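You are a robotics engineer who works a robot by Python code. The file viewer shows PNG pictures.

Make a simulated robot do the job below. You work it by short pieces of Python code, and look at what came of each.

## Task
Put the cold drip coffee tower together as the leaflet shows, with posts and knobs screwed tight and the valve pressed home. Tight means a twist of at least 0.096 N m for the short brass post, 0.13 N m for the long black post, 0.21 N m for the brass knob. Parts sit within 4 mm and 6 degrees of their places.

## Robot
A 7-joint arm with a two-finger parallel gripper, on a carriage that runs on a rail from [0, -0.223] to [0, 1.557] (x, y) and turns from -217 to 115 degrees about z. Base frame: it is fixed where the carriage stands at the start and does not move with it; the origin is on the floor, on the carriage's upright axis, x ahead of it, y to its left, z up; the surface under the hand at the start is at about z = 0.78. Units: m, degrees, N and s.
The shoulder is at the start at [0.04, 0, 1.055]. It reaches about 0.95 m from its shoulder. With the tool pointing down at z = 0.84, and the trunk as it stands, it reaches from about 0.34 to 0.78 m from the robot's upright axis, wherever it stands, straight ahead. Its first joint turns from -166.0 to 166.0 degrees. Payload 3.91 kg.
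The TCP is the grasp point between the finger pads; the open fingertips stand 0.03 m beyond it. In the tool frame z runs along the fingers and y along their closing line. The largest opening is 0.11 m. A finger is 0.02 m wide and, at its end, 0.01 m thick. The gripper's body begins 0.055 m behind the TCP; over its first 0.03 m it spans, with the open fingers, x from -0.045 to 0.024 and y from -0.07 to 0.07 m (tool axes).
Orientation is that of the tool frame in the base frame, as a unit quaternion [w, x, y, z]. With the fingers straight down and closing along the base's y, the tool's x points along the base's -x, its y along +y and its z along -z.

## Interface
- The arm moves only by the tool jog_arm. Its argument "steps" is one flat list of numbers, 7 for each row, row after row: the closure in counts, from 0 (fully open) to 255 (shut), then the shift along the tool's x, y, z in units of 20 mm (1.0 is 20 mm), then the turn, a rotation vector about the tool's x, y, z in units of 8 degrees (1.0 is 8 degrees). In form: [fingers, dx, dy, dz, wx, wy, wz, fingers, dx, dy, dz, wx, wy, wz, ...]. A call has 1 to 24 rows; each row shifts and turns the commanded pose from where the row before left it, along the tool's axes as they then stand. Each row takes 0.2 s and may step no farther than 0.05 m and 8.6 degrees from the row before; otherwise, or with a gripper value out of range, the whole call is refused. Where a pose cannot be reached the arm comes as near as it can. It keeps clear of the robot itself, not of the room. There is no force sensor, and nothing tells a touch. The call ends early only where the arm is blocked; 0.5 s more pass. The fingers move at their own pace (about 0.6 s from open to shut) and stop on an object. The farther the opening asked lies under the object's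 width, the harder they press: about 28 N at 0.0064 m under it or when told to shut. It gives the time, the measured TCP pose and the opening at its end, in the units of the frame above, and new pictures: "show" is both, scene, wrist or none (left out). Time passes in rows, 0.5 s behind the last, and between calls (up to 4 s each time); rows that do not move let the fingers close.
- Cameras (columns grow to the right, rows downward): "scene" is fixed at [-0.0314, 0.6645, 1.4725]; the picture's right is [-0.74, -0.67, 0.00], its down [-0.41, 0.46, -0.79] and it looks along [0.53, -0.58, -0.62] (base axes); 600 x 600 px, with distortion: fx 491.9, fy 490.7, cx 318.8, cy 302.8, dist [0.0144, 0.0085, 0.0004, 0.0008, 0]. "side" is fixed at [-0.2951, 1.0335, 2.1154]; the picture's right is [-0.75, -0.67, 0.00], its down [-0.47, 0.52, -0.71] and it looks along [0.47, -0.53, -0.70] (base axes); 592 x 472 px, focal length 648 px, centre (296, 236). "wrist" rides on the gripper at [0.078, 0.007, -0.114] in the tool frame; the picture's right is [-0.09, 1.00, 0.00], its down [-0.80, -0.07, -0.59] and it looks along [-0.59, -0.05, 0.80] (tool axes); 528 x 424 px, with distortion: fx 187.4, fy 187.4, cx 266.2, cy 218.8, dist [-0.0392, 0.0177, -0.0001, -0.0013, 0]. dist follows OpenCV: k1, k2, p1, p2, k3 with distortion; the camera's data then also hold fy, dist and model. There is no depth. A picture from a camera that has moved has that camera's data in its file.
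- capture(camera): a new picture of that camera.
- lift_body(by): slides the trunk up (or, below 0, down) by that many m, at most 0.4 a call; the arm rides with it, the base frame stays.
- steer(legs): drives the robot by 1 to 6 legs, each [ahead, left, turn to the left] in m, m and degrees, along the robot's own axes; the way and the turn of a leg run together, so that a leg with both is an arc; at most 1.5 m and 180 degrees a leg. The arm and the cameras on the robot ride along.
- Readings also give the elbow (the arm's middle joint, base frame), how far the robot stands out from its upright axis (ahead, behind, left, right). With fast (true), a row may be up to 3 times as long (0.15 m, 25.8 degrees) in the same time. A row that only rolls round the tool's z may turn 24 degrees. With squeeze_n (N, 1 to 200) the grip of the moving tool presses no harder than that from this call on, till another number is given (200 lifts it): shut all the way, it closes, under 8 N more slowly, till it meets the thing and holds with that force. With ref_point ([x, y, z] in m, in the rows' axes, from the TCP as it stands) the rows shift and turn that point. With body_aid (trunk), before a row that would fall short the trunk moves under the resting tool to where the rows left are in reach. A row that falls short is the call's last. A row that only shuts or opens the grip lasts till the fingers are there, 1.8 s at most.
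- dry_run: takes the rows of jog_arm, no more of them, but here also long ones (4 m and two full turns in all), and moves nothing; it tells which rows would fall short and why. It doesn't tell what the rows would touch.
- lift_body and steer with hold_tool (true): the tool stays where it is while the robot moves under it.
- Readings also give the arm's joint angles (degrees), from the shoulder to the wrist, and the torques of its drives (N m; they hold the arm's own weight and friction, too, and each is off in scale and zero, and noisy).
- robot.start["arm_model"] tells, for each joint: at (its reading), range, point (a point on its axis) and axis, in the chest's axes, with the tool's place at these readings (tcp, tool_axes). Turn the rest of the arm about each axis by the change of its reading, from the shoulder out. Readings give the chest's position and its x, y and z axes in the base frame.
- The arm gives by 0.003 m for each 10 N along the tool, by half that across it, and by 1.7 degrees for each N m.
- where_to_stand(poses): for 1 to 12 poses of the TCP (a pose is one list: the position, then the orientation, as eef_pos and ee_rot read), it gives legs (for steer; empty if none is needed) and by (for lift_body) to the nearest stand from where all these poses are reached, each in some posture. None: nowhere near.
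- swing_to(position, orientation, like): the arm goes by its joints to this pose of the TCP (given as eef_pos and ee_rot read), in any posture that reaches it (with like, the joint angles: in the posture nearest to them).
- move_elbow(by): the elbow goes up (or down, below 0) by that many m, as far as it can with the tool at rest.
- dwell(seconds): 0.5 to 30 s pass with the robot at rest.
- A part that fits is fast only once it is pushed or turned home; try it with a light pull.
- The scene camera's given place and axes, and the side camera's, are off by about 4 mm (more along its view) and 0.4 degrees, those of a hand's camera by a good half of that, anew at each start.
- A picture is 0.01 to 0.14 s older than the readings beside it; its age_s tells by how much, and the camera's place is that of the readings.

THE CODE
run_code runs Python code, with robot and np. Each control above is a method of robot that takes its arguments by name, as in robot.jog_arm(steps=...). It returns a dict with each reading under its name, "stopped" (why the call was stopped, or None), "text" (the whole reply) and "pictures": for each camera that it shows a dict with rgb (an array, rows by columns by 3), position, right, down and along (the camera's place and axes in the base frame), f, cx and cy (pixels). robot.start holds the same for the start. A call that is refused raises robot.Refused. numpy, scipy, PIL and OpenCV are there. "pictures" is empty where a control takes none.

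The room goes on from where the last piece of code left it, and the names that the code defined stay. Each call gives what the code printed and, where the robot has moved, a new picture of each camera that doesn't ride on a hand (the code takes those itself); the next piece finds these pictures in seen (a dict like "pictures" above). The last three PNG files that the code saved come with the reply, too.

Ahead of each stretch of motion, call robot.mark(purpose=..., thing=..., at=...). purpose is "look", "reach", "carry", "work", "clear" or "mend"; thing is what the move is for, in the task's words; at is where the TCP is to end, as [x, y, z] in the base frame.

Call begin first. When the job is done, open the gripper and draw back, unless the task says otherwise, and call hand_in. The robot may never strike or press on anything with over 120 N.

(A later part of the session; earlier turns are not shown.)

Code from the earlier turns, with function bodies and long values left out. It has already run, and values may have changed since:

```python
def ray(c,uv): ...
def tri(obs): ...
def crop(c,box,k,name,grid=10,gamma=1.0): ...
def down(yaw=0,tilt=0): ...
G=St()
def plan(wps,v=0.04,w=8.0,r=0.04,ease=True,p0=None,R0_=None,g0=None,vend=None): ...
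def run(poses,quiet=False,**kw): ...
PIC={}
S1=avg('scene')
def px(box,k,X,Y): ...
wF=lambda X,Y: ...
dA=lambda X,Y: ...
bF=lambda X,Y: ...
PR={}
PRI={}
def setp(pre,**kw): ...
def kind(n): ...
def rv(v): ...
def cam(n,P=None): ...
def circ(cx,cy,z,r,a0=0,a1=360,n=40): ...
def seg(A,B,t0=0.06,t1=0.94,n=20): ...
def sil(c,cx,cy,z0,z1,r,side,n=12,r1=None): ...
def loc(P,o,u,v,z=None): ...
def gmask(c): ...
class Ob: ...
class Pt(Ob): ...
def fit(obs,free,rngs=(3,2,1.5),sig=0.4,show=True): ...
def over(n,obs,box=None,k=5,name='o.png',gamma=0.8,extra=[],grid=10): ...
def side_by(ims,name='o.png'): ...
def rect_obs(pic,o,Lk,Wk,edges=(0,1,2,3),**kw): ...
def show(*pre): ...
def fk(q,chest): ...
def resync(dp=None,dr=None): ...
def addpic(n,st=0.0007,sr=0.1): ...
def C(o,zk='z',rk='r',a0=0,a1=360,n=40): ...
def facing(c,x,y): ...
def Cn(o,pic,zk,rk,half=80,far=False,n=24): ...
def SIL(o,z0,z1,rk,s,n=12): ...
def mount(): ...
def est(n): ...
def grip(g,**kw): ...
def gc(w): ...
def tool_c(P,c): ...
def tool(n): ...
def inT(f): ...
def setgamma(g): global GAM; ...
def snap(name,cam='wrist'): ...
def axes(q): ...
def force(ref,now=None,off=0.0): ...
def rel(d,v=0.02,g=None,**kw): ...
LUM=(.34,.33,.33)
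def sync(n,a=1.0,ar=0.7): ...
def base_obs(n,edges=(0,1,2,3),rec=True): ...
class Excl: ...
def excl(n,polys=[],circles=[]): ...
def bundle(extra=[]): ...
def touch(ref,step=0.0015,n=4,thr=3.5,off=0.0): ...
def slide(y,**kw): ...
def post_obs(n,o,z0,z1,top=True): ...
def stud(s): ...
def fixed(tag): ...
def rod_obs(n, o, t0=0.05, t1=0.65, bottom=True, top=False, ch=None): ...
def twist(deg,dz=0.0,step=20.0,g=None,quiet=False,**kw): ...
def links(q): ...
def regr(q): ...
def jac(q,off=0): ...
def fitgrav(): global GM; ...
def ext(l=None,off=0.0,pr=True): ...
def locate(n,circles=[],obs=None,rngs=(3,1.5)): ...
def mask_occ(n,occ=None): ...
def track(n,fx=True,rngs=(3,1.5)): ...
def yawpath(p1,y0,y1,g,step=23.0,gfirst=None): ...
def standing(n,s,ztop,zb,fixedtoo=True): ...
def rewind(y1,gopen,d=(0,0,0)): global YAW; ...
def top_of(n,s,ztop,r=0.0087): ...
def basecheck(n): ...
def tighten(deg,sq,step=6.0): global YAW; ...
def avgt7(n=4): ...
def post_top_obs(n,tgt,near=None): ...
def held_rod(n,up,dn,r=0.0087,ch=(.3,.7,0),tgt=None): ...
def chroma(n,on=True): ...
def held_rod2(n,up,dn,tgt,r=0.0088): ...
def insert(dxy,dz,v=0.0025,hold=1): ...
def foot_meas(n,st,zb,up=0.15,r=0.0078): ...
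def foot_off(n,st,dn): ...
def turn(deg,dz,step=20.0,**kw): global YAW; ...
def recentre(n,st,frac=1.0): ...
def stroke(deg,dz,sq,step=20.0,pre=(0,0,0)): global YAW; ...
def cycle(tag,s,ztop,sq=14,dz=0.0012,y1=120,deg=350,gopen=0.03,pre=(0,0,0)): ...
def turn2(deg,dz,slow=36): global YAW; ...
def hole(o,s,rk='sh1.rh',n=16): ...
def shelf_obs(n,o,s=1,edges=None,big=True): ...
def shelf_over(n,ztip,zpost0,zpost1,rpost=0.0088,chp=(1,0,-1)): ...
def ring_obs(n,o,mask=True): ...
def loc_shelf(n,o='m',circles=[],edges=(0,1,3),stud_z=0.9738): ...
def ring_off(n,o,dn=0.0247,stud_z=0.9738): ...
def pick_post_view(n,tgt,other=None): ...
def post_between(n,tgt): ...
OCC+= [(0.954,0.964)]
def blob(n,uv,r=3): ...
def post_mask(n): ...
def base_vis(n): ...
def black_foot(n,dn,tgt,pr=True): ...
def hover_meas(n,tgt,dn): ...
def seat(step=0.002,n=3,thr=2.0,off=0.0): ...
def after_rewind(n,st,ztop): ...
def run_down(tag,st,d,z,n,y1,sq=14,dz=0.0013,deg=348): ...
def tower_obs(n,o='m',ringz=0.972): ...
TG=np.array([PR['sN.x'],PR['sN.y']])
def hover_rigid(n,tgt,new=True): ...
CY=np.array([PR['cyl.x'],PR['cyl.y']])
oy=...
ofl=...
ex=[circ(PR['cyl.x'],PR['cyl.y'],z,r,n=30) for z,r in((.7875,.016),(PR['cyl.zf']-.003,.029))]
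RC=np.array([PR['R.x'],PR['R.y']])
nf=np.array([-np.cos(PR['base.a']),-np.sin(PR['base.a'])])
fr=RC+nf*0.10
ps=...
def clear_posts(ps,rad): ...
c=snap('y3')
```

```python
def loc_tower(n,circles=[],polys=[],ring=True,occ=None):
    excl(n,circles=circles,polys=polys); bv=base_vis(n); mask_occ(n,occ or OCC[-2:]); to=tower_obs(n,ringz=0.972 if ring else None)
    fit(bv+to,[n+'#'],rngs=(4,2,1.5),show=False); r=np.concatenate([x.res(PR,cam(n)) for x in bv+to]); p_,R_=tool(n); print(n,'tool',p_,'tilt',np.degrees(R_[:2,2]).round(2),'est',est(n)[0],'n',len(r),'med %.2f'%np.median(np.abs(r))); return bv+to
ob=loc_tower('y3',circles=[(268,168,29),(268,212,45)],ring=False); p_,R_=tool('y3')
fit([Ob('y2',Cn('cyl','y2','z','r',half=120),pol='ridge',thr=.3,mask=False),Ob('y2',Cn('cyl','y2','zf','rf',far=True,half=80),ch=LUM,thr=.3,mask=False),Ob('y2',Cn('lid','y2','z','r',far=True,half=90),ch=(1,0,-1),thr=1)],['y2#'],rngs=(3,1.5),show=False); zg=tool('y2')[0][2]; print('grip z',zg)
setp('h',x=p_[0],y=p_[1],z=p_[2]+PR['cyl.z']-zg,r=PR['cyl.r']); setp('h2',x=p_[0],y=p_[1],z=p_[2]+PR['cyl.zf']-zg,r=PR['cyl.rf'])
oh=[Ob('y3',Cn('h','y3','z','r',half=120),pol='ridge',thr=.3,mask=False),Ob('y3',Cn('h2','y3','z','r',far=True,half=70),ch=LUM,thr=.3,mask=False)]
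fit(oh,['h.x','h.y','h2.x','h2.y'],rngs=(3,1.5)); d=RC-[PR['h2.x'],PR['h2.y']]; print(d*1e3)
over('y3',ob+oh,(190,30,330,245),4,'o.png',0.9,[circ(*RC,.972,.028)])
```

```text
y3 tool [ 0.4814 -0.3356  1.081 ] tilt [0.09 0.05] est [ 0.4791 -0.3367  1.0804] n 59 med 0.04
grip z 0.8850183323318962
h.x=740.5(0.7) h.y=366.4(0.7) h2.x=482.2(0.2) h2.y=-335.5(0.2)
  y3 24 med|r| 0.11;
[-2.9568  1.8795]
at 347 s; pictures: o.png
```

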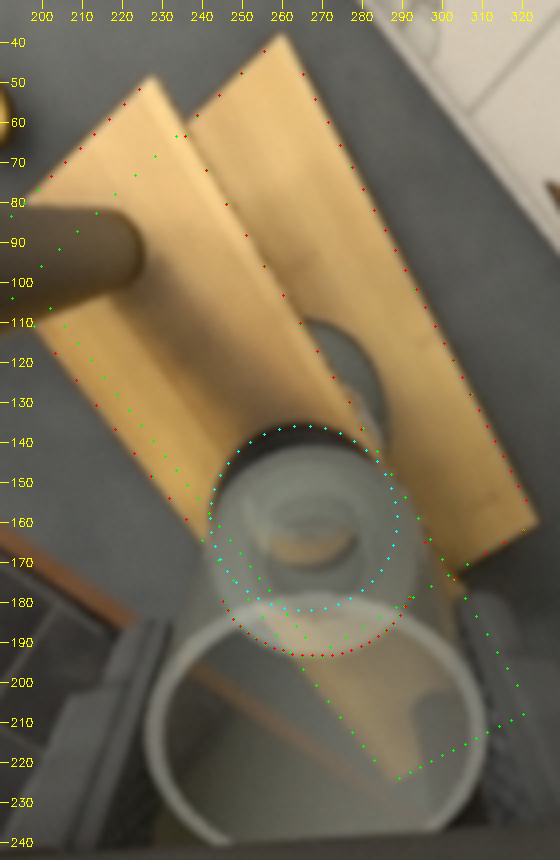

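```python
PRI.pop('h.x',None);PRI.pop('h.y',None)
run(plan([(G.p+[d[0],d[1],-0.005],None),(G.p+[d[0],d[1],-0.022],None)],v=0.007,r=0.002),quiet=True); Fz=ext(off=.09)[0][2]
if Fz<2:
    run(plan([(G.p+[0,0,-0.0105],None)],v=0.005)); Fz=ext(off=.09)[0][2]
    if Fz<2: print(seat(0.002,2,off=.09))
snap('y4'); ob=loc_tower('y4',circles=[(268,168,29),(268,212,45)],ring=False); p_,R_=tool('y4')
setp('h2',x=p_[0],y=p_[1],z=p_[2]+PR['cyl.zf']-zg); oh=[Ob('y4',Cn('h2','y4','z','r',far=True,half=70),ch=LUM,thr=.3,mask=False)]; fit(oh,['h2.x','h2.y'],rngs=(3,1.5)); print(PR['h2.z'],RC)
crop(PIC['y4'],(200,110,340,250),5,'o.png',20,0.8)
```

```text
Fext [-0.  -0.2 -0.9] t7 0.029 d [ 0.45 -0.6   0.33 -0.67 -0.11  0.08]
t 349.3 p [ 0.4763 -0.3338  1.049 ] err mm [-0.  -2.  -0.5] rot err [ 0.03 -0.36 -0.08] w 0.0579 stop None
   q [18.6, 57.6, -66.3, 61.9, 51.0, 87.2, 62.2] tau [-0.76, -28.76, -6.75, -5.1, -0.19, 0.4, -0.11] xy [-0.0019, 0.1412, -0.2] chest z 1.057
   Fext [ 0.2 -1.2  3.5] t7 -0.042 d [-0.04  1.3   2.1   0.88 -0.13  0.28]
y4 tool [ 0.4785 -0.3328  1.0497] tilt [0.32 0.  ] est [ 0.4767 -0.3338  1.0487] n 61 med 0.09
h2.x=477.0(0.1) h2.y=-334.1(0.1)
  y4 24 med|r| 0.06;
0.9767422883392439 [ 0.4793 -0.3337]
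at 349 s; pictures: scene, side, o.png
```

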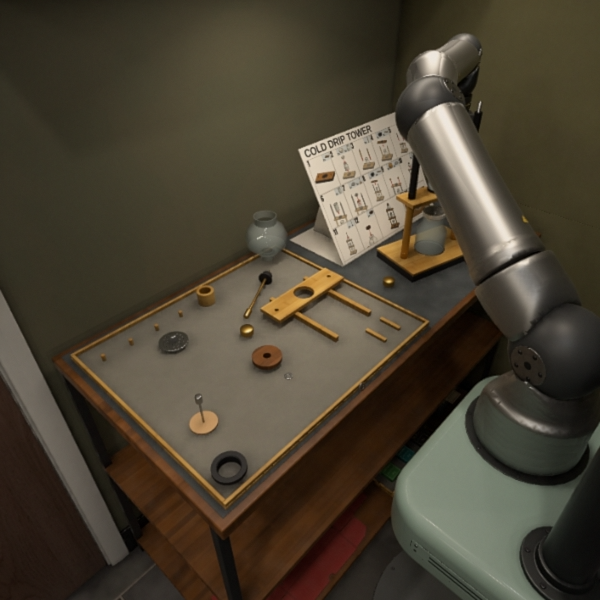

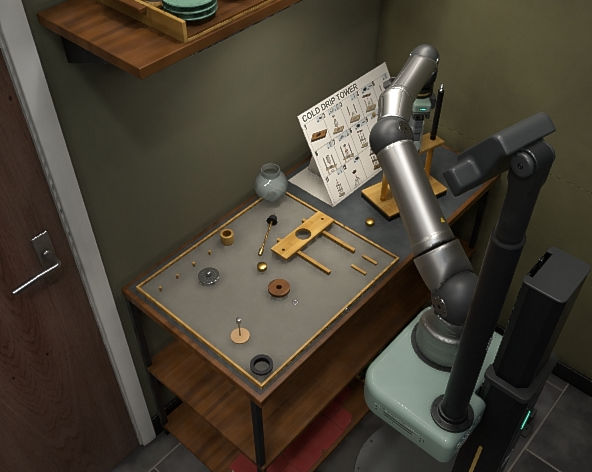

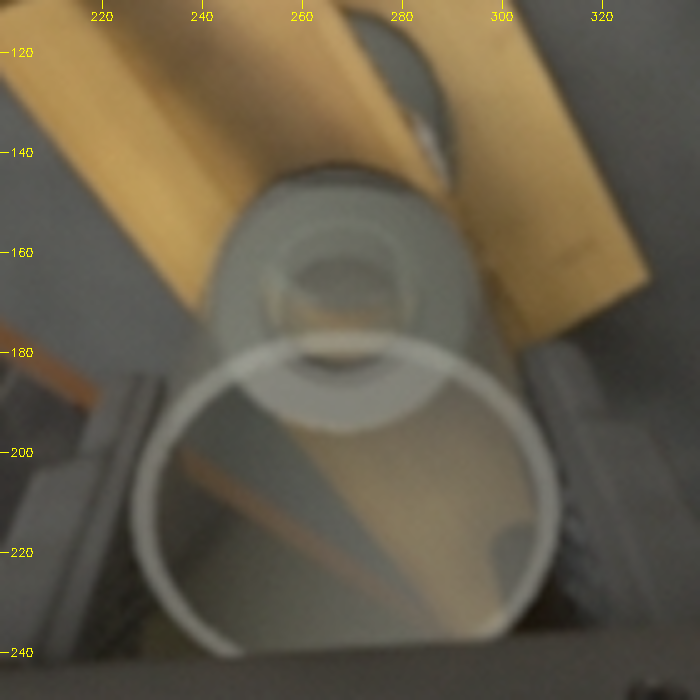

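```python
robot.mark(purpose='clear',thing='glass cylinder',at=[RC[0],RC[1],1.125])
grip(gc(0.072),quiet=True); run(plan([(G.p+[0,0,0.075],None)],v=0.035),quiet=True); snap('y5')
ob=loc_tower('y5',circles=[(268,158,26),(268,183,32)],ring=False)
setp('CY',x=RC[0],y=RC[1],z=1.0575,r=PR['cyl.r'],xf=RC[0],yf=RC[1])
oc=[Ob('y5',C('CY'),pol='ridge',thr=.3)]; a=facing(cam('y5'),*RC)+180
oc+=[Ob('y5',lambda P,c:circ(P['CY.xf'],P['CY.yf'],P['CY.z']-.082,PR['cyl.rf'],a-75,a+75,20),ch=LUM,thr=.3,mask=True)]
for n in('y5',): PIC[n]['m']=gmask(PIC[n])
fit(oc,['CY.x','CY.y','CY.z','CY.xf','CY.yf'],rngs=(3,2,1.5))
# finger outline in the tool frame, from the open-hand picture over the leaflet
c=cam('l2'); p_,R_=tool('l2')
for uv in[(343.5,176.3),(348,180),(355.5,191.5),(359,192.3),(367,193),(378,207),(389,219),(191.5,188),(183,204),(174,206.5),(164,220)]:
    o=R_.T@(c['position']-p_); dd=R_.T@ray(c,uv)[0]; t=(0.009-o[0])/dd[0]; q_=o+t*dd; print(uv,'beyond inner face %.1f  z %.1f'%((abs(q_[1])-.0554)*1e3,q_[2]*1e3))
over('y5',ob+oc,(200,100,340,230),6,'o.png',0.9)
```

```text
y5 tool [ 0.4781 -0.3334  1.125 ] tilt [ 0.4  -0.01] est [ 0.4768 -0.3345  1.124 ] n 62 med 0.09
CY.x=477.9(0.2) CY.y=-333.9(0.1) CY.z=1059.1(0.4) CY.xf=476.5(0.3) CY.yf=-335.2(0.3)
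  y5 59 med|r| 0.08;
(343.5, 176.3) beyond inner face 6.6  z 28.7
(348, 180) beyond inner face 7.7  z 21.5
(355.5, 191.5) beyond inner face 6.4  z 2.8
(359, 192.3) beyond inner face 8.2  z 1.3
(367, 193) beyond inner face 13.0  z -0.4
(378, 207) beyond inner face 12.2  z -18.0
(389, 219) beyond inner face 12.4  z -30.4
(191.5, 188) beyond inner face 9.3  z 29.7
(183, 204) beyond inner face 7.1  z 3.7
(174, 206.5) beyond inner face 12.9  z 1.1
(164, 220) beyond inner face 13.0  z -15.3
at 351 s; pictures: scene, side, o.png
```

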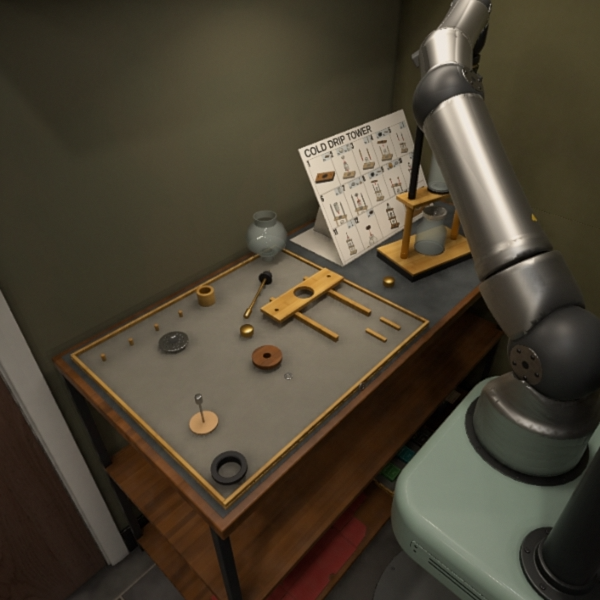

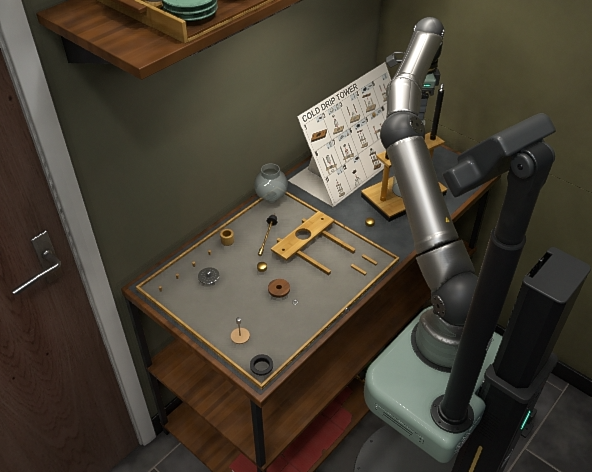

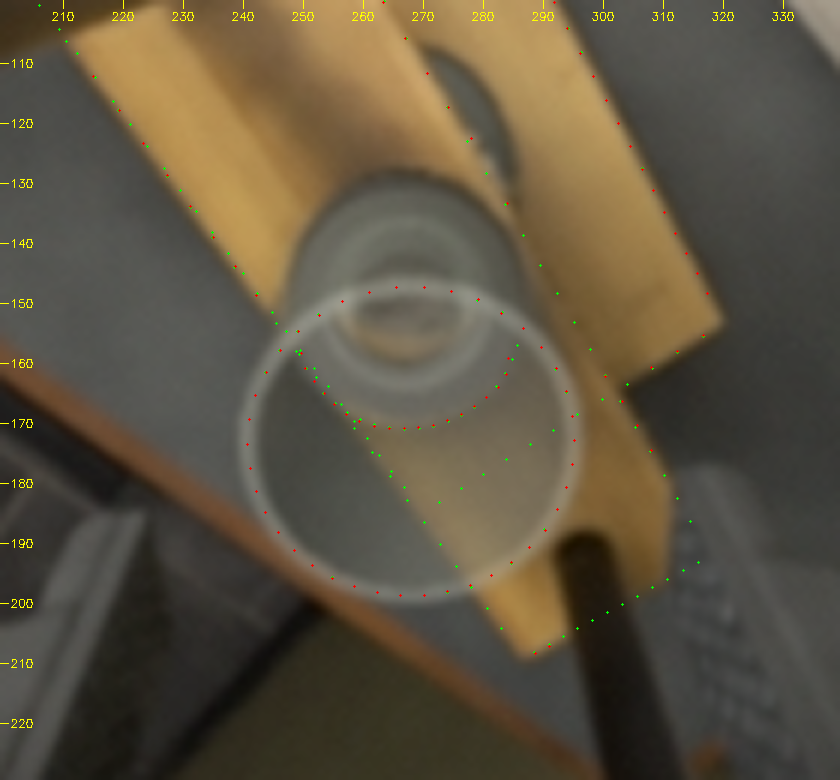

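```python
sync('y5',ar=0.7); FL=np.array([PR['fil.x'],PR['fil.y']]); robot.mark(purpose='reach',thing='filter',at=[FL[0],FL[1],0.876])
ps=plan([([fr[0]+.01,fr[1]+0.02,1.13],None,gc(0.05)),([0.43,0.05,1.09],down(-120),gc(0.035)),([FL[0],FL[1]-0.01,0.98],down(-110)),([FL[0],FL[1],0.91],None)],v=0.047,r=0.035)
print(clear_posts(ps,0.045)); run(ps); c=snap('i1')
setp('fil',zt=0.8585,rt=0.006)
oi=[Ob('i1',Cn('fil','i1','z','r',half=110),ch=(1,0,0),thr=2),Ob('i1',Cn('fil','i1','zt','rt',far=True,half=100,n=14),ch=LUM,thr=1)]+ring_obs('i1','rg2')
fit(oi,['i1#'],rngs=(4,2,1.5)); print(tool('i1')[0],est('i1')[0],FL); over('i1',oi,(130,60,380,245),5,'o.png')
```

```text
sync dp [ 1.8 -1.7  0.5] dr [-0.01 -0.4  -0.06]
[np.float64(0.035), np.float64(0.028)]
t 356.1 p [0.4651 0.394  0.906 ] err mm [-4.7  0.1 -4. ] rot err [0.   0.   0.05] w 0.0357 stop None
   q [-80.7, 60.8, -74.3, 107.6, 64.8, 68.1, 91.9] tau [0.07, -24.14, -10.61, -4.0, 0.06, -0.01, -0.14] xy [-0.0019, 0.1412, -0.2] chest z 1.0549

  i1 68 med|r| 0.08;
[0.4665 0.3942 0.9077] [0.4658 0.3938 0.9063] [0.4698 0.3939]
at 356 s; pictures: scene, side, o.png
```

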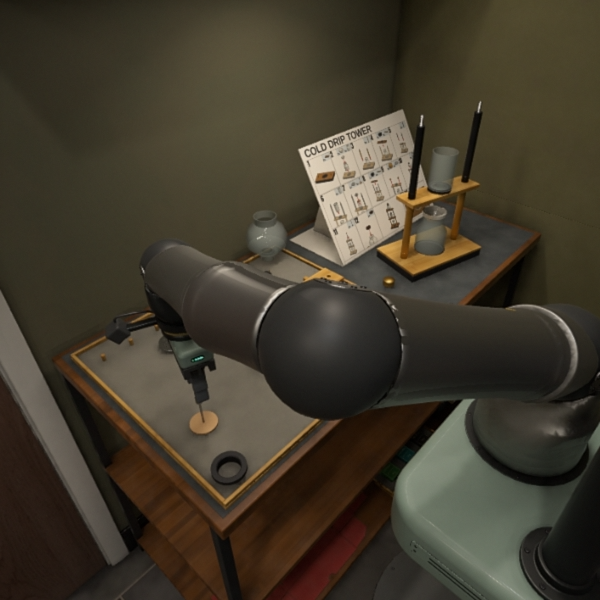

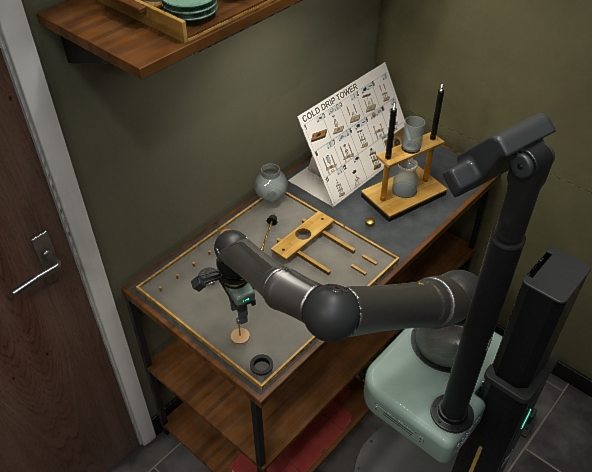

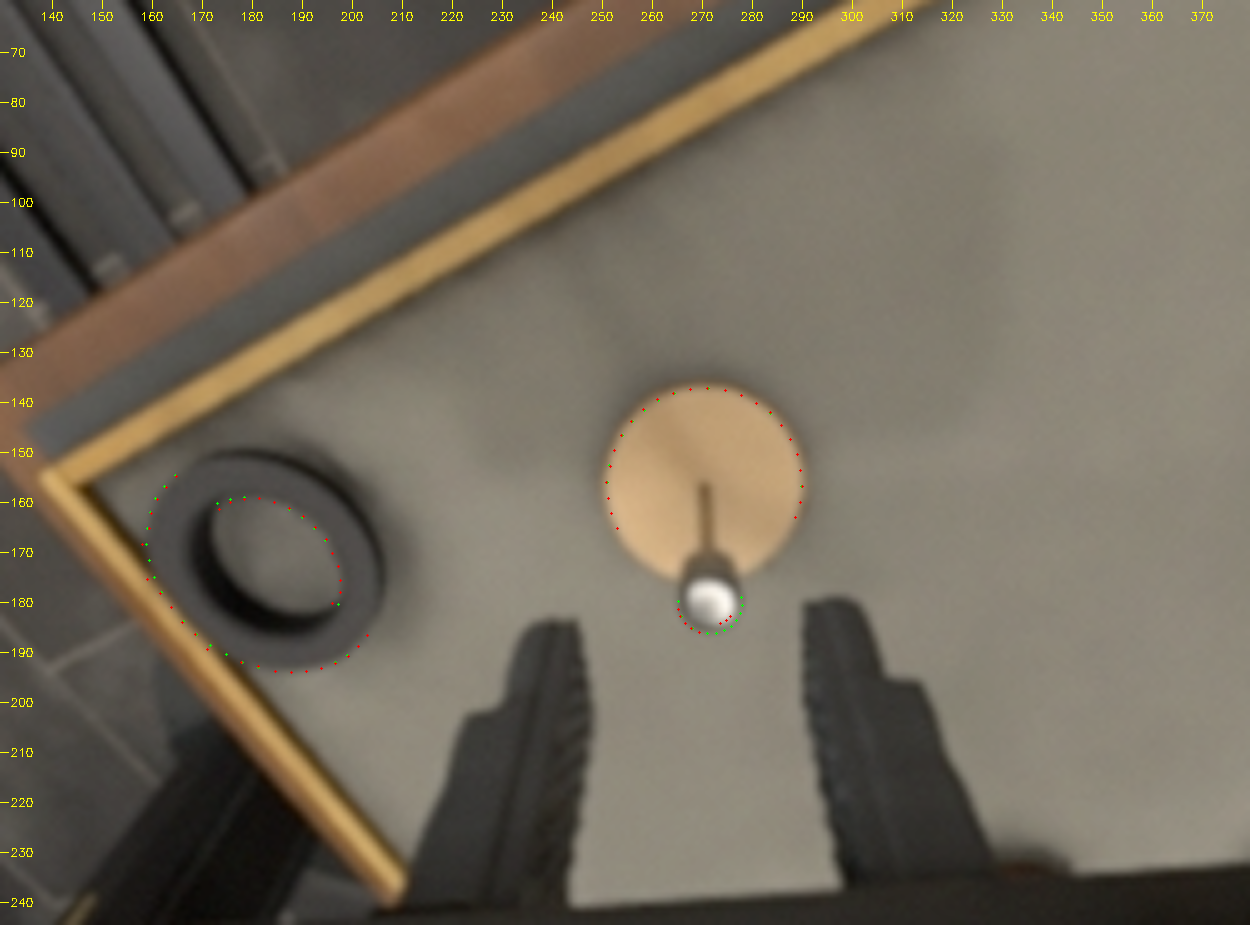

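```python
sync('i1',ar=0.6)
run(plan([([FL[0],FL[1],0.895],None),([FL[0],FL[1],0.876],down(-110),gc(0.024))],v=0.02,r=0.005),quiet=True)
grip(255,squeeze_n=14); snap('i2'); assert 0.009<G.last['width']<0.015
CC=np.array([PR['CY.x'],PR['CY.y']]); robot.mark(purpose='carry',thing='filter',at=[CC[0],CC[1],1.066])
ps=plan([([FL[0],FL[1],0.93],down(-104)),([0.43,0.02,1.15],down(-10)),([fr[0]+.01,fr[1]+0.03,1.185],down(44.6)),([CC[0],CC[1],1.183],None),([CC[0],CC[1],1.156],None)],v=0.045,w=8.4,r=0.03)
print(len(ps),clear_posts(ps,0.03)); run(ps); c=snap('i3'); side_by([crop(PIC['i2'],(220,120,320,240),5,None,20,0.8),crop(c,(150,30,380,250),4,None,20,0.8)])
```

```text
sync dp [-3.2  0.3 -2.3] dr [-0.02  0.08 -0.12]
t 358.1 p [0.4692 0.3924 0.8742] err mm [-0.6 -1.5 -1.8] rot err [-0.23  0.12  0.3 ] w 0.0112 stop None
   q [-79.0, 63.5, -71.4, 107.6, 68.0, 66.0, 90.1] tau [-0.94, -24.56, -10.97, -4.44, -0.04, 0.04, -0.09] xy [-0.0019, 0.1412, -0.2] chest z 1.0552
25 [np.float64(0.046), np.float64(0.042)]
t 364.0 p [ 0.4797 -0.3354  1.1545] err mm [ 1.8 -1.5 -1.5] rot err [ 0.04 -0.11  0.43] w 0.0112 stop None
   q [29.6, 49.4, -48.8, 43.4, 35.3, 97.3, -106.2] tau [-1.05, -30.76, -4.31, -8.1, -0.16, 0.02, 0.0] xy [-0.0019, 0.1412, -0.2] chest z 1.0539
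at 364 s; pictures: scene, side, o.png
```

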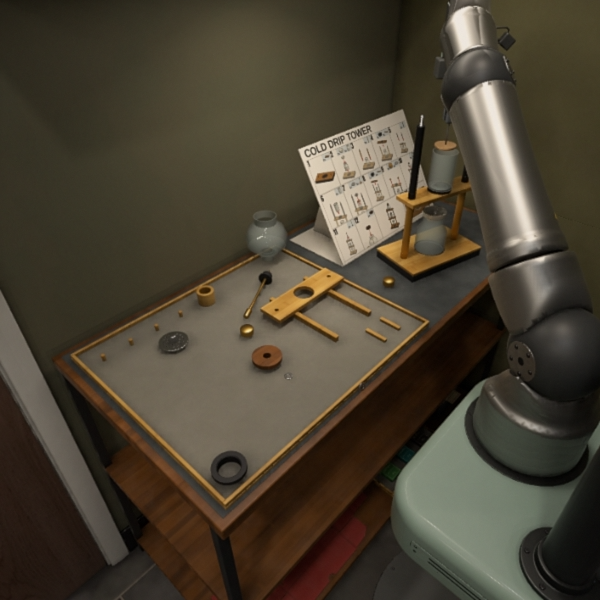

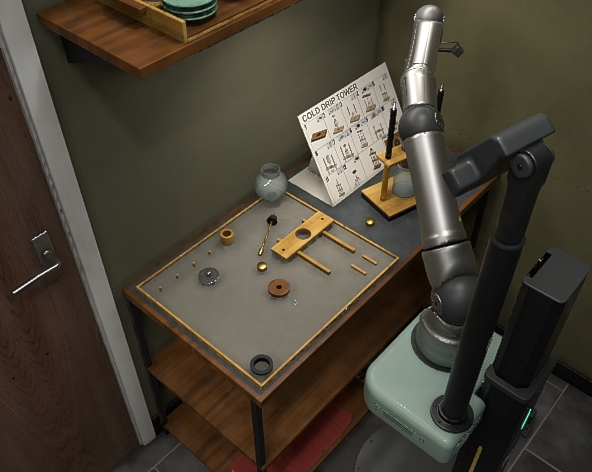

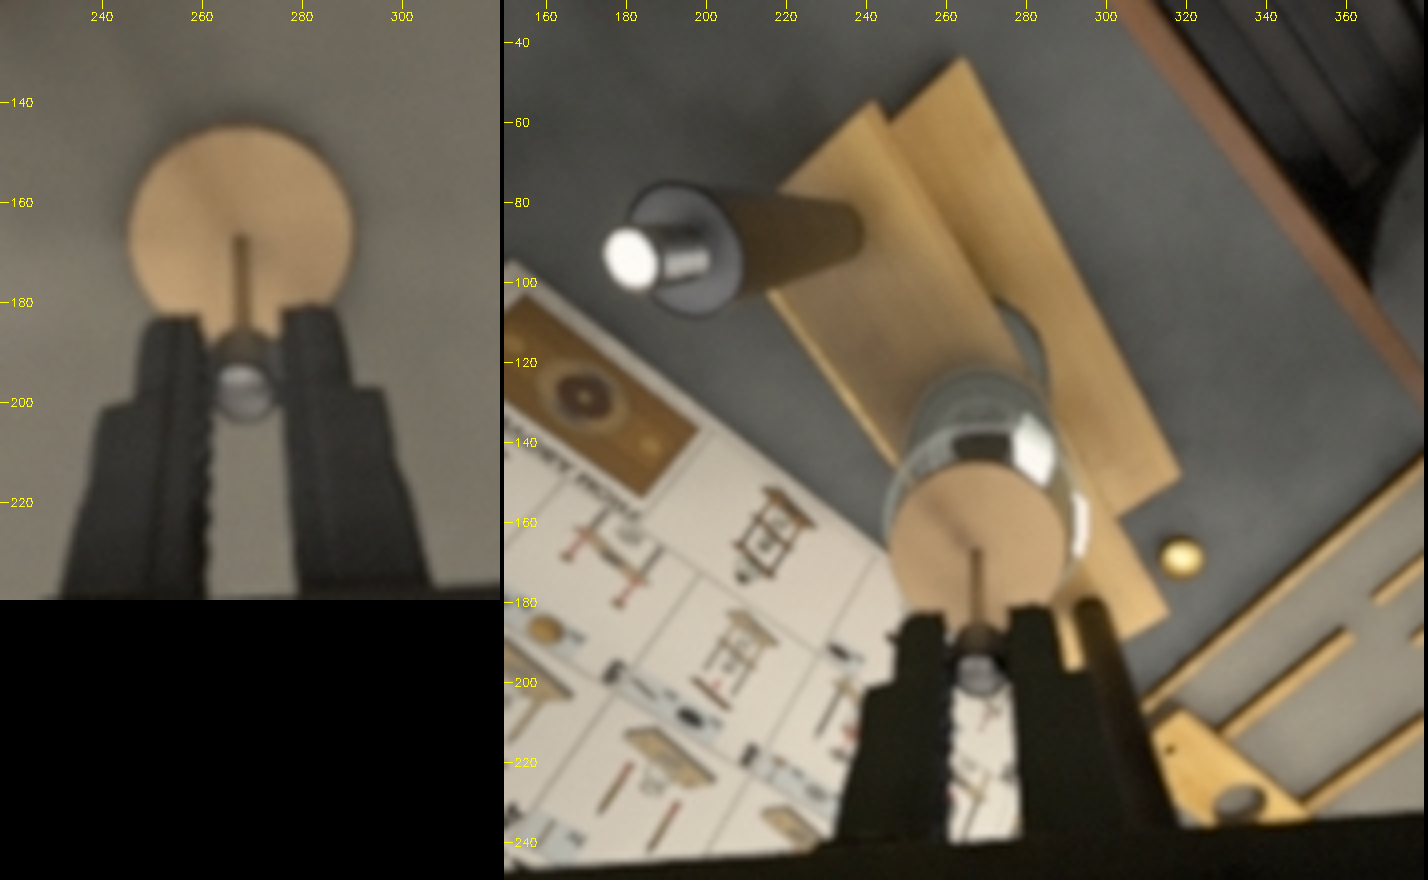

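```python
fit([Ob('i2',Cn('fil','i2','z','r',half=100),ch=(1,0,0),thr=2)]+ring_obs('i2','rg2'),['i2#'],rngs=(3,1.5),show=False); zg=tool('i2')[0][2]; print('grip z',zg)
ob=loc_tower('i3',circles=[(269,142,24),(269,162,28)],ring=False); p_,R_=tool('i3')
setp('TF',x=PR['sF.x'],y=PR['sF.y'],z=1.130,r=0.0087,zs=1.152,rs=0.003)
ot=[Ob('i3',Cn('TF','i3','z','r',half=130),ch=LUM,thr=1,mask=False),Ob('i3',C('TF','zs','rs',n=16),ch=LUM,thr=3,mask=False)]
fit(ot,['TF.x','TF.y','TF.z','TF.zs'],rngs=(4,2,1.5))
setp('h',x=p_[0],y=p_[1],z=p_[2]+PR['fil.z']-zg,r=PR['fil.r'])
oh=[Ob('i3',Cn('h','i3','z','r',half=100),ch=(1,0,-1),thr=2,mask=False)]; oc=[Ob('i3',Cn('CY','i3','z','r',half=100),pol='ridge',thr=.3,mask=False)]
fit(oh,['h.x','h.y'],rngs=(3,1.5)); fit(oc,['CY.x','CY.y'],rngs=(2,1.5)); d=np.array([PR['CY.x']-PR['h.x'],PR['CY.y']-PR['h.y']]); print(d*1e3,PR['h.z'])
over('i3',ob+ot+oh+oc,(165,35,325,205),5,'o.png',0.9)
```

```text
grip z 0.8760536939249179
i3 tool [ 0.4797 -0.3346  1.1546] tilt [ 0.19 -0.08] est [ 0.4796 -0.3347  1.154 ] n 61 med 0.08
TF.x=456.9(0.2) TF.y=-417.7(0.2) TF.z=1119.6(1.0) TF.zs=1144.2(0.8)
  i3 40 med|r| 0.23;
h.x=480.0(0.1) h.y=-334.7(0.1)
  i3 24 med|r| 0.15;
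CY.x=476.7(0.2) CY.y=-334.6(0.1)
  i3 21 med|r| 0.10;
[-3.3473  0.0994] 1.071762396067141
at 364 s; pictures: o.png
```

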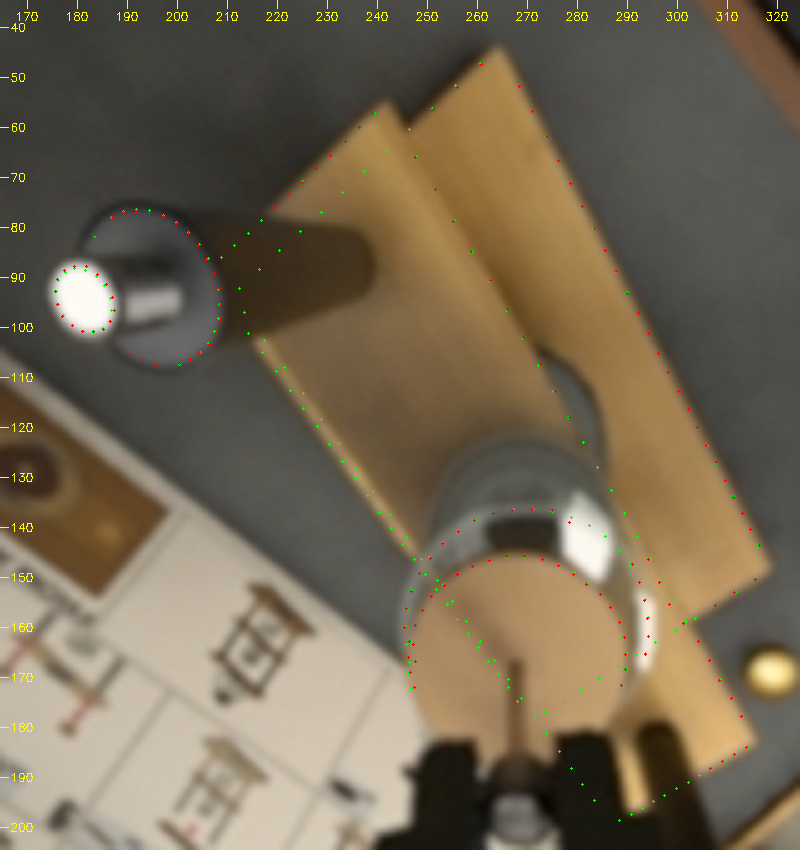

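```python
PR['CY.x'],PR['CY.y'],PR['CY.z']=0.4773,-0.3342,1.0575; d=np.array([-.0028,.0004])
run(plan([(G.p+[d[0],d[1],-0.002],None),(G.p+[d[0],d[1],-0.018],None)],v=0.005,r=0.001),quiet=True); Fz=ext(off=.09)[0][2]
def disc_meas(n):
    snap(n); ob=loc_tower(n,circles=[(269,150,27),(269,185,36)],ring=False); p_,R_=tool(n); setp('h',x=p_[0],y=p_[1],z=p_[2]+PR['fil.z']-zg)
    fit([Ob(n,Cn('h',n,'z','r',half=100),ch=(1,0,-1),thr=1,mask=False)],['h.x','h.y'],rngs=(3,1.5),show=False); d=np.array([PR['CY.x']-PR['h.x'],PR['CY.y']-PR['h.y']]); print('disc to axis',(d*1e3).round(1),'disc top z %.4f'%PR['h.z']); return d
d=disc_meas('i4')
if Fz<1.5:
    run(plan([(G.p+[d[0]*.7,d[1]*.7,0.9835-PR['h.z']],None)],v=0.015)); Fz=ext(off=.09)[0][2]; d=disc_meas('i5')
    crop(PIC['i5'],(200,100,340,250),5,'o.png',20,0.8)
```

```text
Fext [ 0.2  0.  -1.2] t7 -0.031 d [ 0.06 -0.85  0.11 -0.42 -0.15  0.  ]
i4 tool [ 0.4772 -0.3333  1.1383] tilt [-0.02 -0.19] est [ 0.4784 -0.3328  1.137 ] n 64 med 0.10
disc to axis [-0.2 -0.7] disc top z 1.0554
t 366.8 p [ 0.4751 -0.3353  1.0658] err mm [ 0.1 -1.3 -0.3] rot err [0.   0.   0.43] w 0.0112 stop None
   q [25.5, 49.5, -47.0, 59.3, 34.1, 83.4, -109.9] tau [-1.19, -31.11, -5.78, -8.09, -0.2, 0.01, 0.0] xy [-0.0019, 0.1412, -0.2] chest z 1.0539
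   Fext [-0.1 -0.1 -0.7] t7 0.069 d [-0.47 -0.73  0.31 -0.2  -0.11 -0.05]
i5 tool [ 0.4758 -0.3351  1.067 ] tilt [ 0.24 -0.1 ] est [ 0.4753 -0.3349  1.0662] n 64 med 0.12
disc to axis [0.8 1.2] disc top z 0.9841
at 367 s; pictures: scene, side, o.png
```

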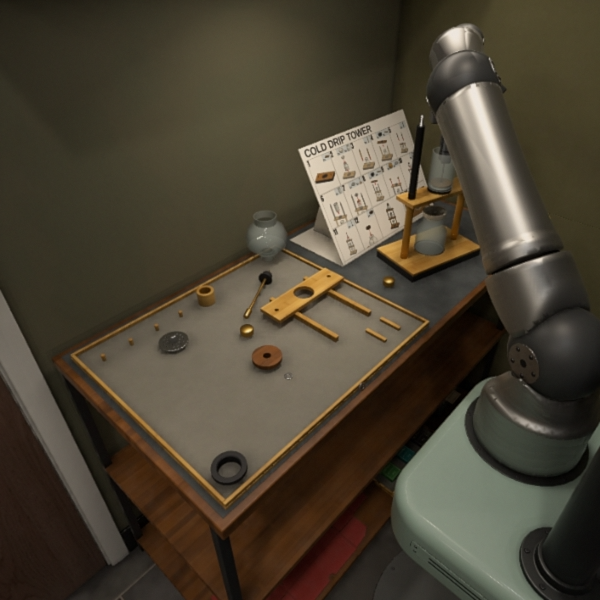

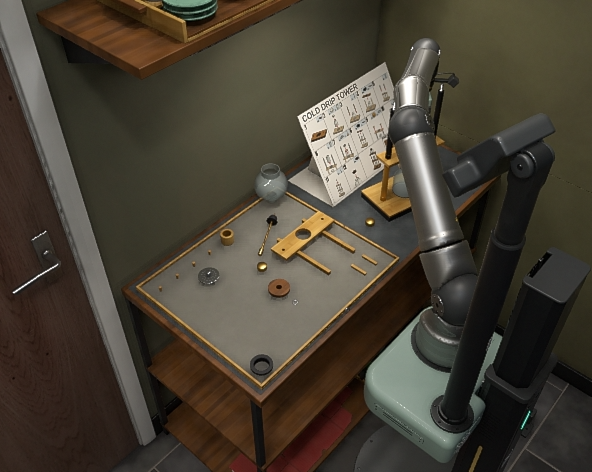

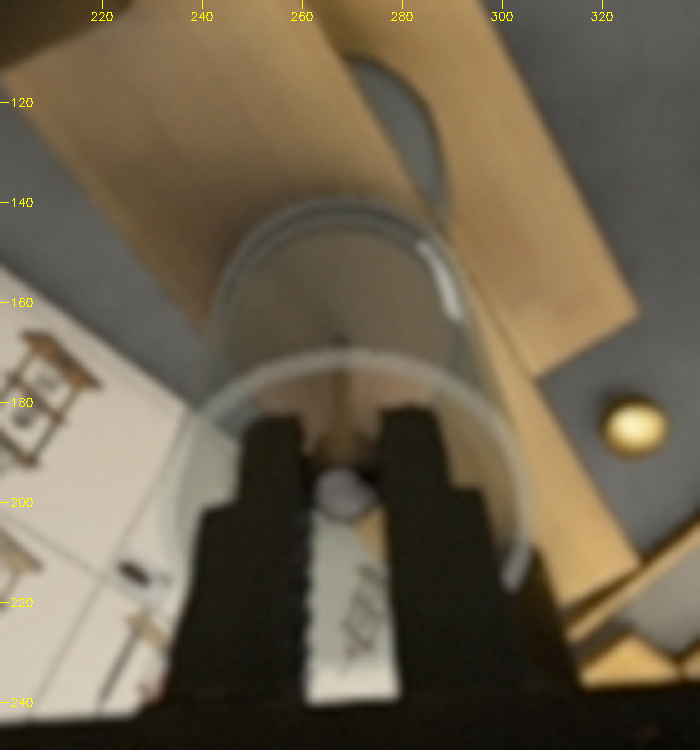

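```python
run([(G.p+[.0005,.0008,-.0012*k],G.R.copy(),255) for k in(1,2,3)],quiet=True); Fz=ext(off=.09)[0][2]
if Fz<1.5: print(seat(0.0015,2,thr=1.5,off=.09))
d=disc_meas('i6')
robot.mark(purpose='clear',thing='filter',at=[CC[0],CC[1],1.13])
grip(gc(0.019),quiet=True); sync('i6',a=0.5,ar=0.5)
DS=np.array([PR['dsc.x'],PR['dsc.y']])
ps=plan([(G.p+[0,0,0.07],None),([fr[0]+.01,fr[1]+0.02,1.14],None,gc(0.028)),([0.46,-0.05,1.10],down(35)),([DS[0],DS[1]-0.01,0.92],down(20)),([DS[0],DS[1],0.865],None)],v=0.047,r=0.022)
print(clear_posts(ps,0.035)); robot.mark(purpose='reach',thing='perforated lid',at=[DS[0],DS[1],0.829]); run(ps); c=snap('d1'); fixed('d1')
side_by([crop(c,(210,120,330,240),6,None,10,1.0),crop(PIC['Sd1'],(420,135,470,205),10,None,10,0.8),crop(S1,(150,320,196,362),12,None,10,0.8)])
```

```text
Fext [-0.2 -0.5  3. ] t7 0.089 d [-0.11  1.99  1.15  0.49 -0.01  0.14]
i6 tool [ 0.4764 -0.3349  1.0643] tilt [ 0.22 -0.18] est [ 0.477  -0.3343  1.0637] n 67 med 0.11
disc to axis [0.2 0.9] disc top z 0.9814
sync dp [ 0.9 -1.7  1.8] dr [-0.18 -0.22  0.33]
[np.float64(0.04), np.float64(0.04)]
t 373.2 p [0.6761 0.3074 0.8638] err mm [-0.3 -1.9 -1.2] rot err [0.32 0.17 0.04] w 0.0277 stop None
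   q [-36.5, 63.5, -43.0, 67.6, 43.0, 64.4, -28.2] tau [-0.67, -33.4, -6.87, -6.57, -0.02, 0.13, -0.13] xy [-0.0019, 0.1412, -0.2] chest z 1.056
at 373 s; pictures: scene, side, o.png
```

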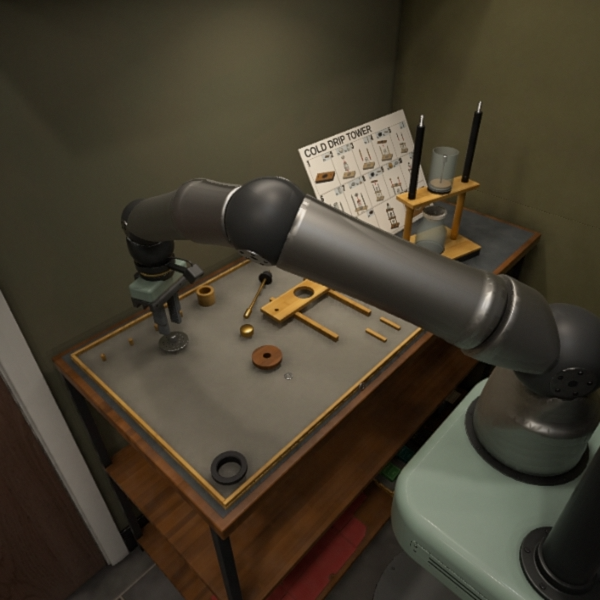

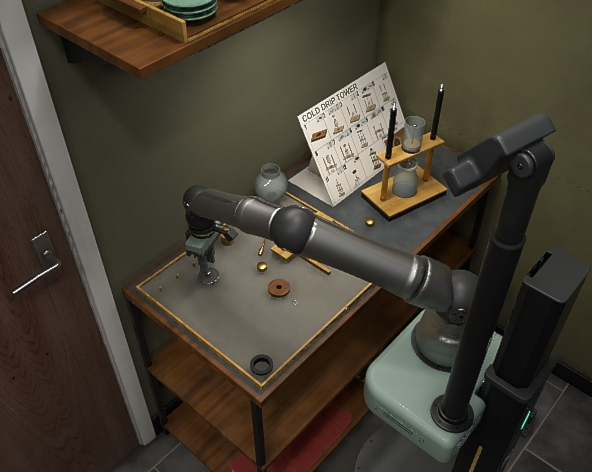

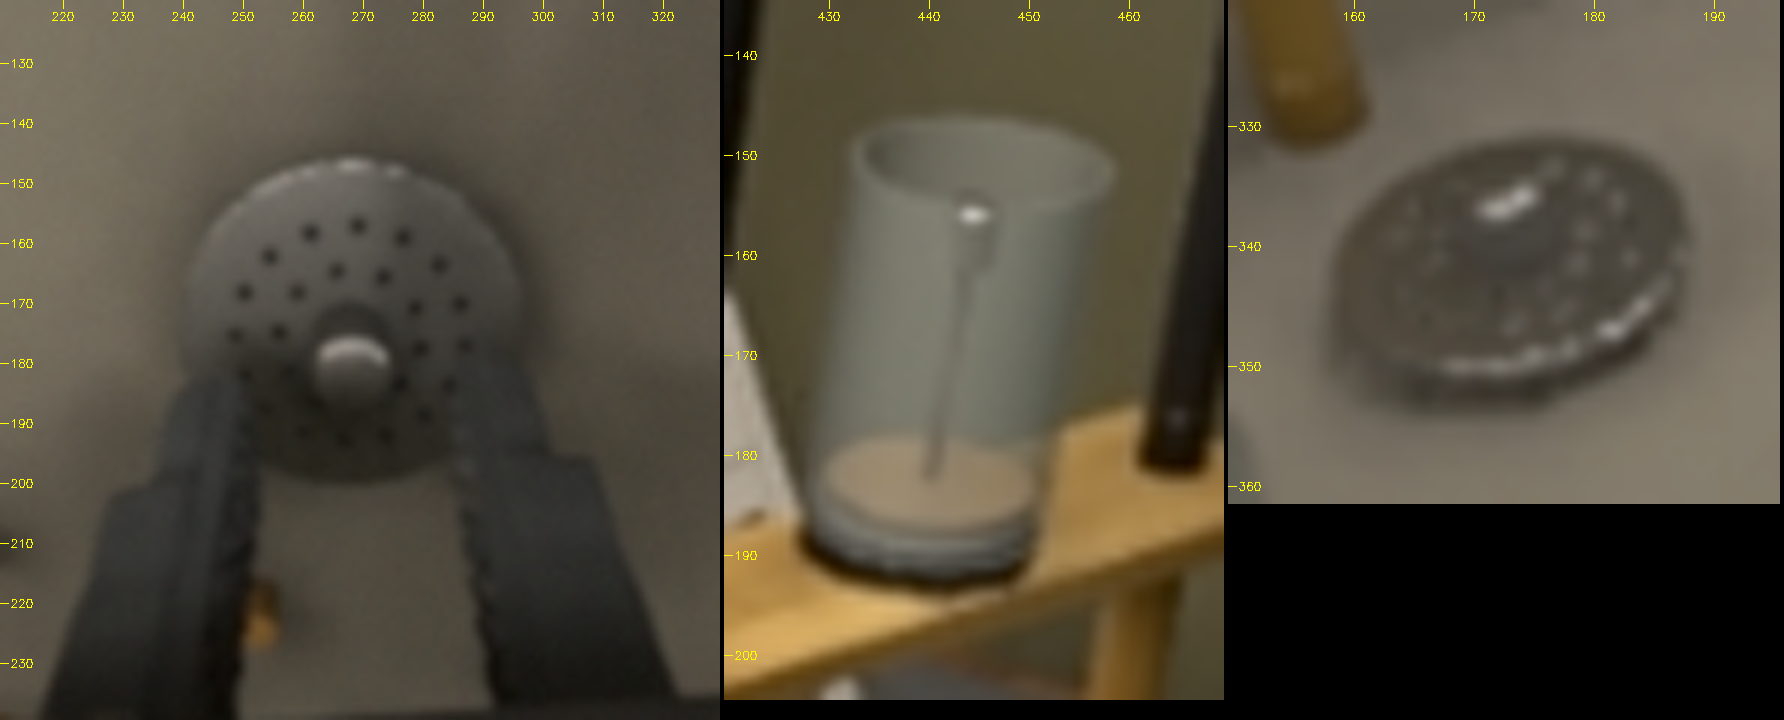

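```python
od=[Ob('d1',Cn('dsc','d1','z','r',far=True,half=45),ch=LUM,thr=.5,mask=False)]
setp('dsc',zk=0.809,rk=0.006,zo=0.7955)
od+=[Ob('d1',Cn('dsc','d1','zo','r',half=75),ch=LUM,thr=.5)]
fit(od,['d1#'],rngs=(3,1.5)); print(tool('d1')[0],est('d1')[0],DS)
print(tri([(cam('d1'),(268.1,182)),(cam('q2'),px((225,95),5,1080-604,313)),(cam('j1'),px((100,0),4,829,370))]))
ex=[circ(*DS,z,.006,n=16) for z in(.7965,.8085)]
over('d1',od,(225,135,310,210),7,'o.png',0.8,ex)
```

```text
d1 46 med|r| 0.18;
[0.675  0.3085 0.8627] [0.6762 0.3074 0.8638] [0.6764 0.3093]
(array([0.6764, 0.309 , 0.8108]), [array([-0.2, -0.1]), array([-0. ,  0.1]), array([0.1, 0. ])])
at 373 s; pictures: o.png
```

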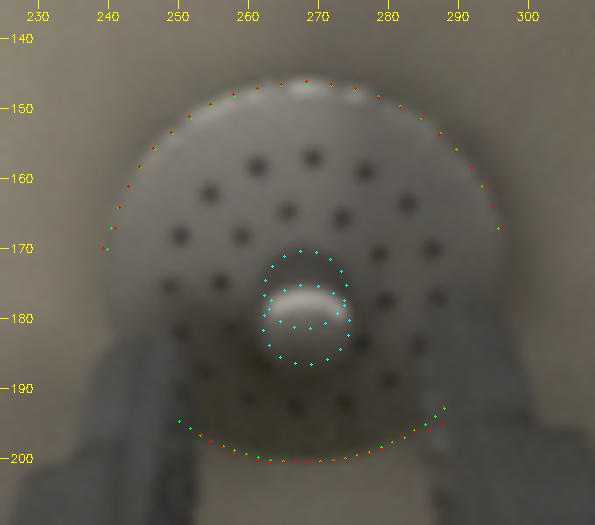

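```python
sync('d1',ar=0.6)
run(plan([([DS[0],DS[1],0.85],None),([DS[0],DS[1],0.8308],down(20),gc(0.023))],v=0.02,r=0.005),quiet=True)
grip(255,squeeze_n=14); snap('d2'); assert 0.009<G.last['width']<0.015
CC=np.array([PR['CY.x'],PR['CY.y']]); robot.mark(purpose='carry',thing='perforated lid',at=[CC[0],CC[1],1.094])
ps=plan([([DS[0],DS[1],0.89],None),([0.46,-0.06,1.12],down(35)),([fr[0]+.01,fr[1]+0.03,1.135],down(44.6)),([CC[0],CC[1],1.133],None),([CC[0],CC[1],1.107],None)],v=0.045,r=0.03)
print(clear_posts(ps,0.03)); run(ps); c=snap('d3'); side_by([crop(PIC['d2'],(220,120,320,240),5,None,20,0.8),crop(c,(170,60,360,250),4,None,20,0.8)])
```

```text
sync dp [-1.3 -0.8 -2.3] dr [0.28 0.36 0.03]
t 375.5 p [0.6756 0.3107 0.8309] err mm [-0.8  1.4  0.1] rot err [-0.09 -0.13  0.04] w 0.0127 stop None
   q [-36.8, 66.8, -43.4, 67.1, 45.3, 62.3, -28.9] tau [-0.5, -33.17, -7.1, -6.52, -0.07, 0.07, 0.0] xy [-0.0019, 0.1412, -0.2] chest z 1.0557
[np.float64(0.046), np.float64(0.042)]
t 380.6 p [ 0.4792 -0.3328  1.1093] err mm [1.9 1.4 2.3] rot err [-0.08 -0.4   0.17] w 0.0127 stop None
   q [25.9, 49.0, -49.4, 53.6, 35.1, 89.4, -108.5] tau [-1.29, -31.26, -5.56, -7.99, -0.27, 0.08, -0.06] xy [-0.0019, 0.1412, -0.2] chest z 1.0556
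at 381 s; pictures: scene, side, o.png
```

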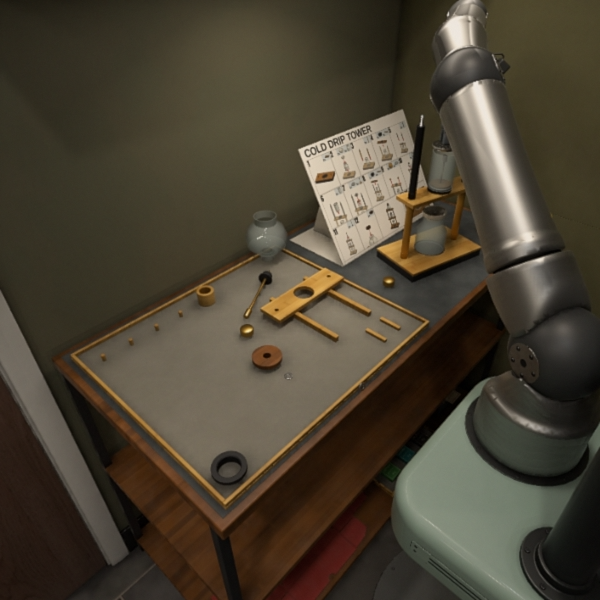

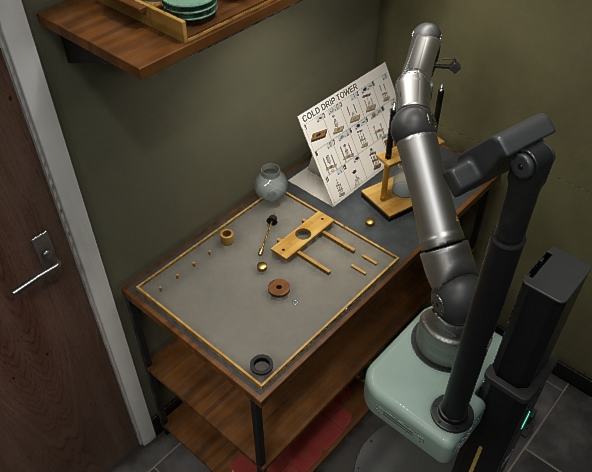

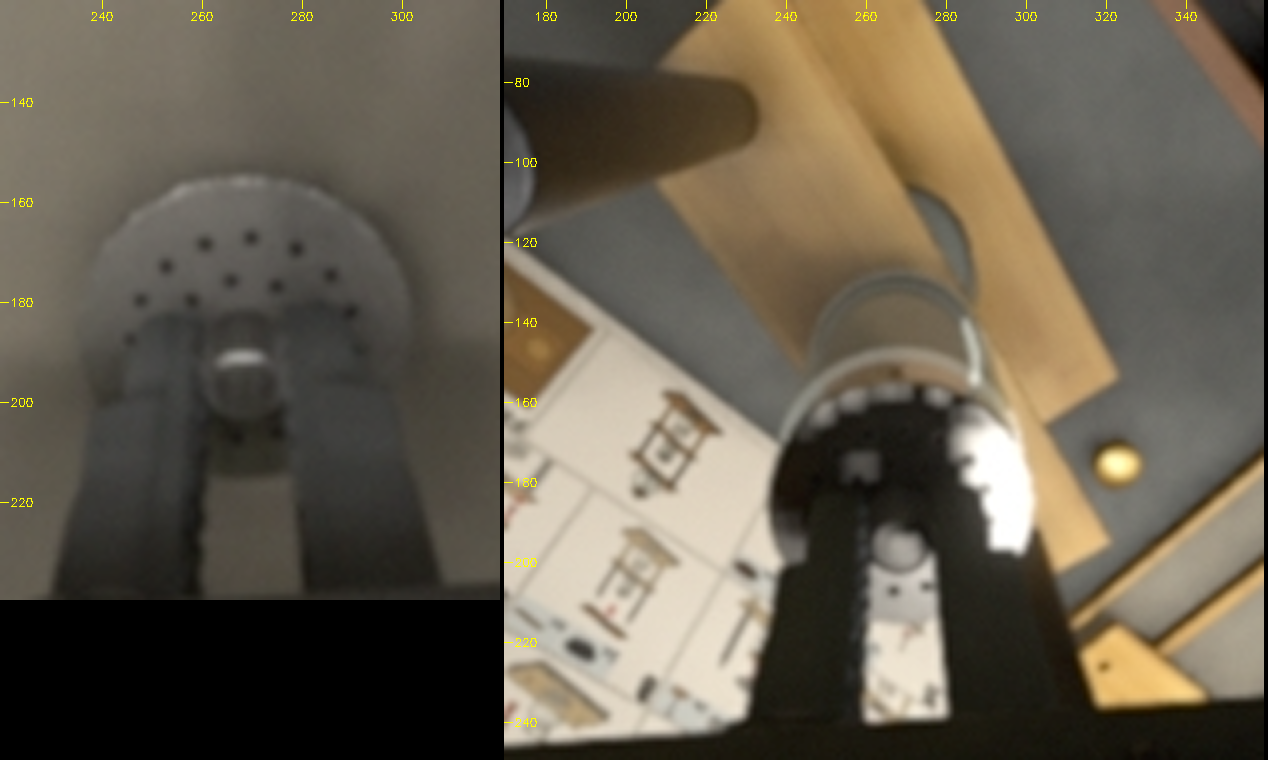

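```python
p_,R_=tool('d2'); setp('h',x=p_[0],y=p_[1],z=p_[2]-0.0345,r=0.029)
oh=[Ob('d2',Cn('h','d2','z','r',half=95),ch=LUM,thr=.3,mask=False),Ob('d2',Cn('h','d2','z','r',far=True,half=14,n=6),ch=(1,0,-1),thr=.2,mask=False)]
fit(oh,['h.x','h.y'],rngs=(3,1.5)); LT_=R_.T@(np.array([PR['h.x'],PR['h.y'],PR['h.z']])-p_); print(LT_*1e3)
def lid_meas(n,rim=True):
    ob=loc_tower(n,circles=[(268,148,24),(268,180,36)],ring=False); p_,R_=tool(n)
    if rim:
        PIC[n]['m']=gmask(PIC[n]); fit([Ob(n,Cn('CY',n,'z','r',half=55),pol='ridge',thr=.3,mask=False)],['CY.x','CY.y'],rngs=(2,1.5))
    h=p_+R_@LT_; d=np.array([PR['CY.x'],PR['CY.y']])-h[:2]; print('lid to axis',(d*1e3).round(1),'lid top z %.4f'%h[2]); return d,h[2]
d,zl=lid_meas('d3')
run(plan([(G.p+[d[0],d[1],-0.003],None),(G.p+[d[0],d[1],1.0685-zl],None)],v=0.004,r=0.001),quiet=True); snap('d4'); d,zl=lid_meas('d4',False)
insert(d*0.8,zl-1.060,v=0.0015,hold=0); Fz=ext(off=.04)[0][2]; snap('d5'); d,zl=lid_meas('d5',False)
crop(PIC['d5'],(210,120,330,240),5,'o.png',20,0.8)
```

```text
h.x=674.8(0.1) h.y=308.9(0.1)
  d2 29 med|r| 0.14;
[ 0.6549  0.1539 34.5001]
d3 tool [ 0.4789 -0.3327  1.1092] tilt [ 0.27 -0.22] est [ 0.4799 -0.3324  1.1085] n 66 med 0.10
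CY.x=476.9(0.1) CY.y=-334.3(0.1)
  d3 24 med|r| 0.05;
lid to axis [-1.6 -1.1] lid top z 1.0747
d4 tool [ 0.4765 -0.3333  1.1038] tilt [ 0.28 -0.25] est [ 0.4768 -0.3333  1.1027] n 65 med 0.06
lid to axis [ 0.8 -0.5] lid top z 1.0693
t 383.0 p [ 0.4777 -0.3344  1.0957] err mm [1.3 1.3 4.2] rot err [-0.08 -0.4   0.17] w 0.0127 stop None
   q [25.7, 49.2, -49.0, 55.6, 35.0, 87.5, -109.1] tau [-1.29, -27.59, -4.49, -6.17, -0.24, -0.04, -0.03] xy [-0.0019, 0.1412, -0.2] chest z 1.0557
   Fext [-0.2 -0.1  5. ] t7 0.039 d [-0.57  2.43  1.53  1.66 -0.15 -0.09]
d5 tool [ 0.4767 -0.334   1.0969] tilt [ 0.28 -0.28] est [ 0.4778 -0.3343  1.0961] n 65 med 0.06
lid to axis [0.6 0.2] lid top z 1.0624
at 383 s; pictures: scene, side, o.png
```

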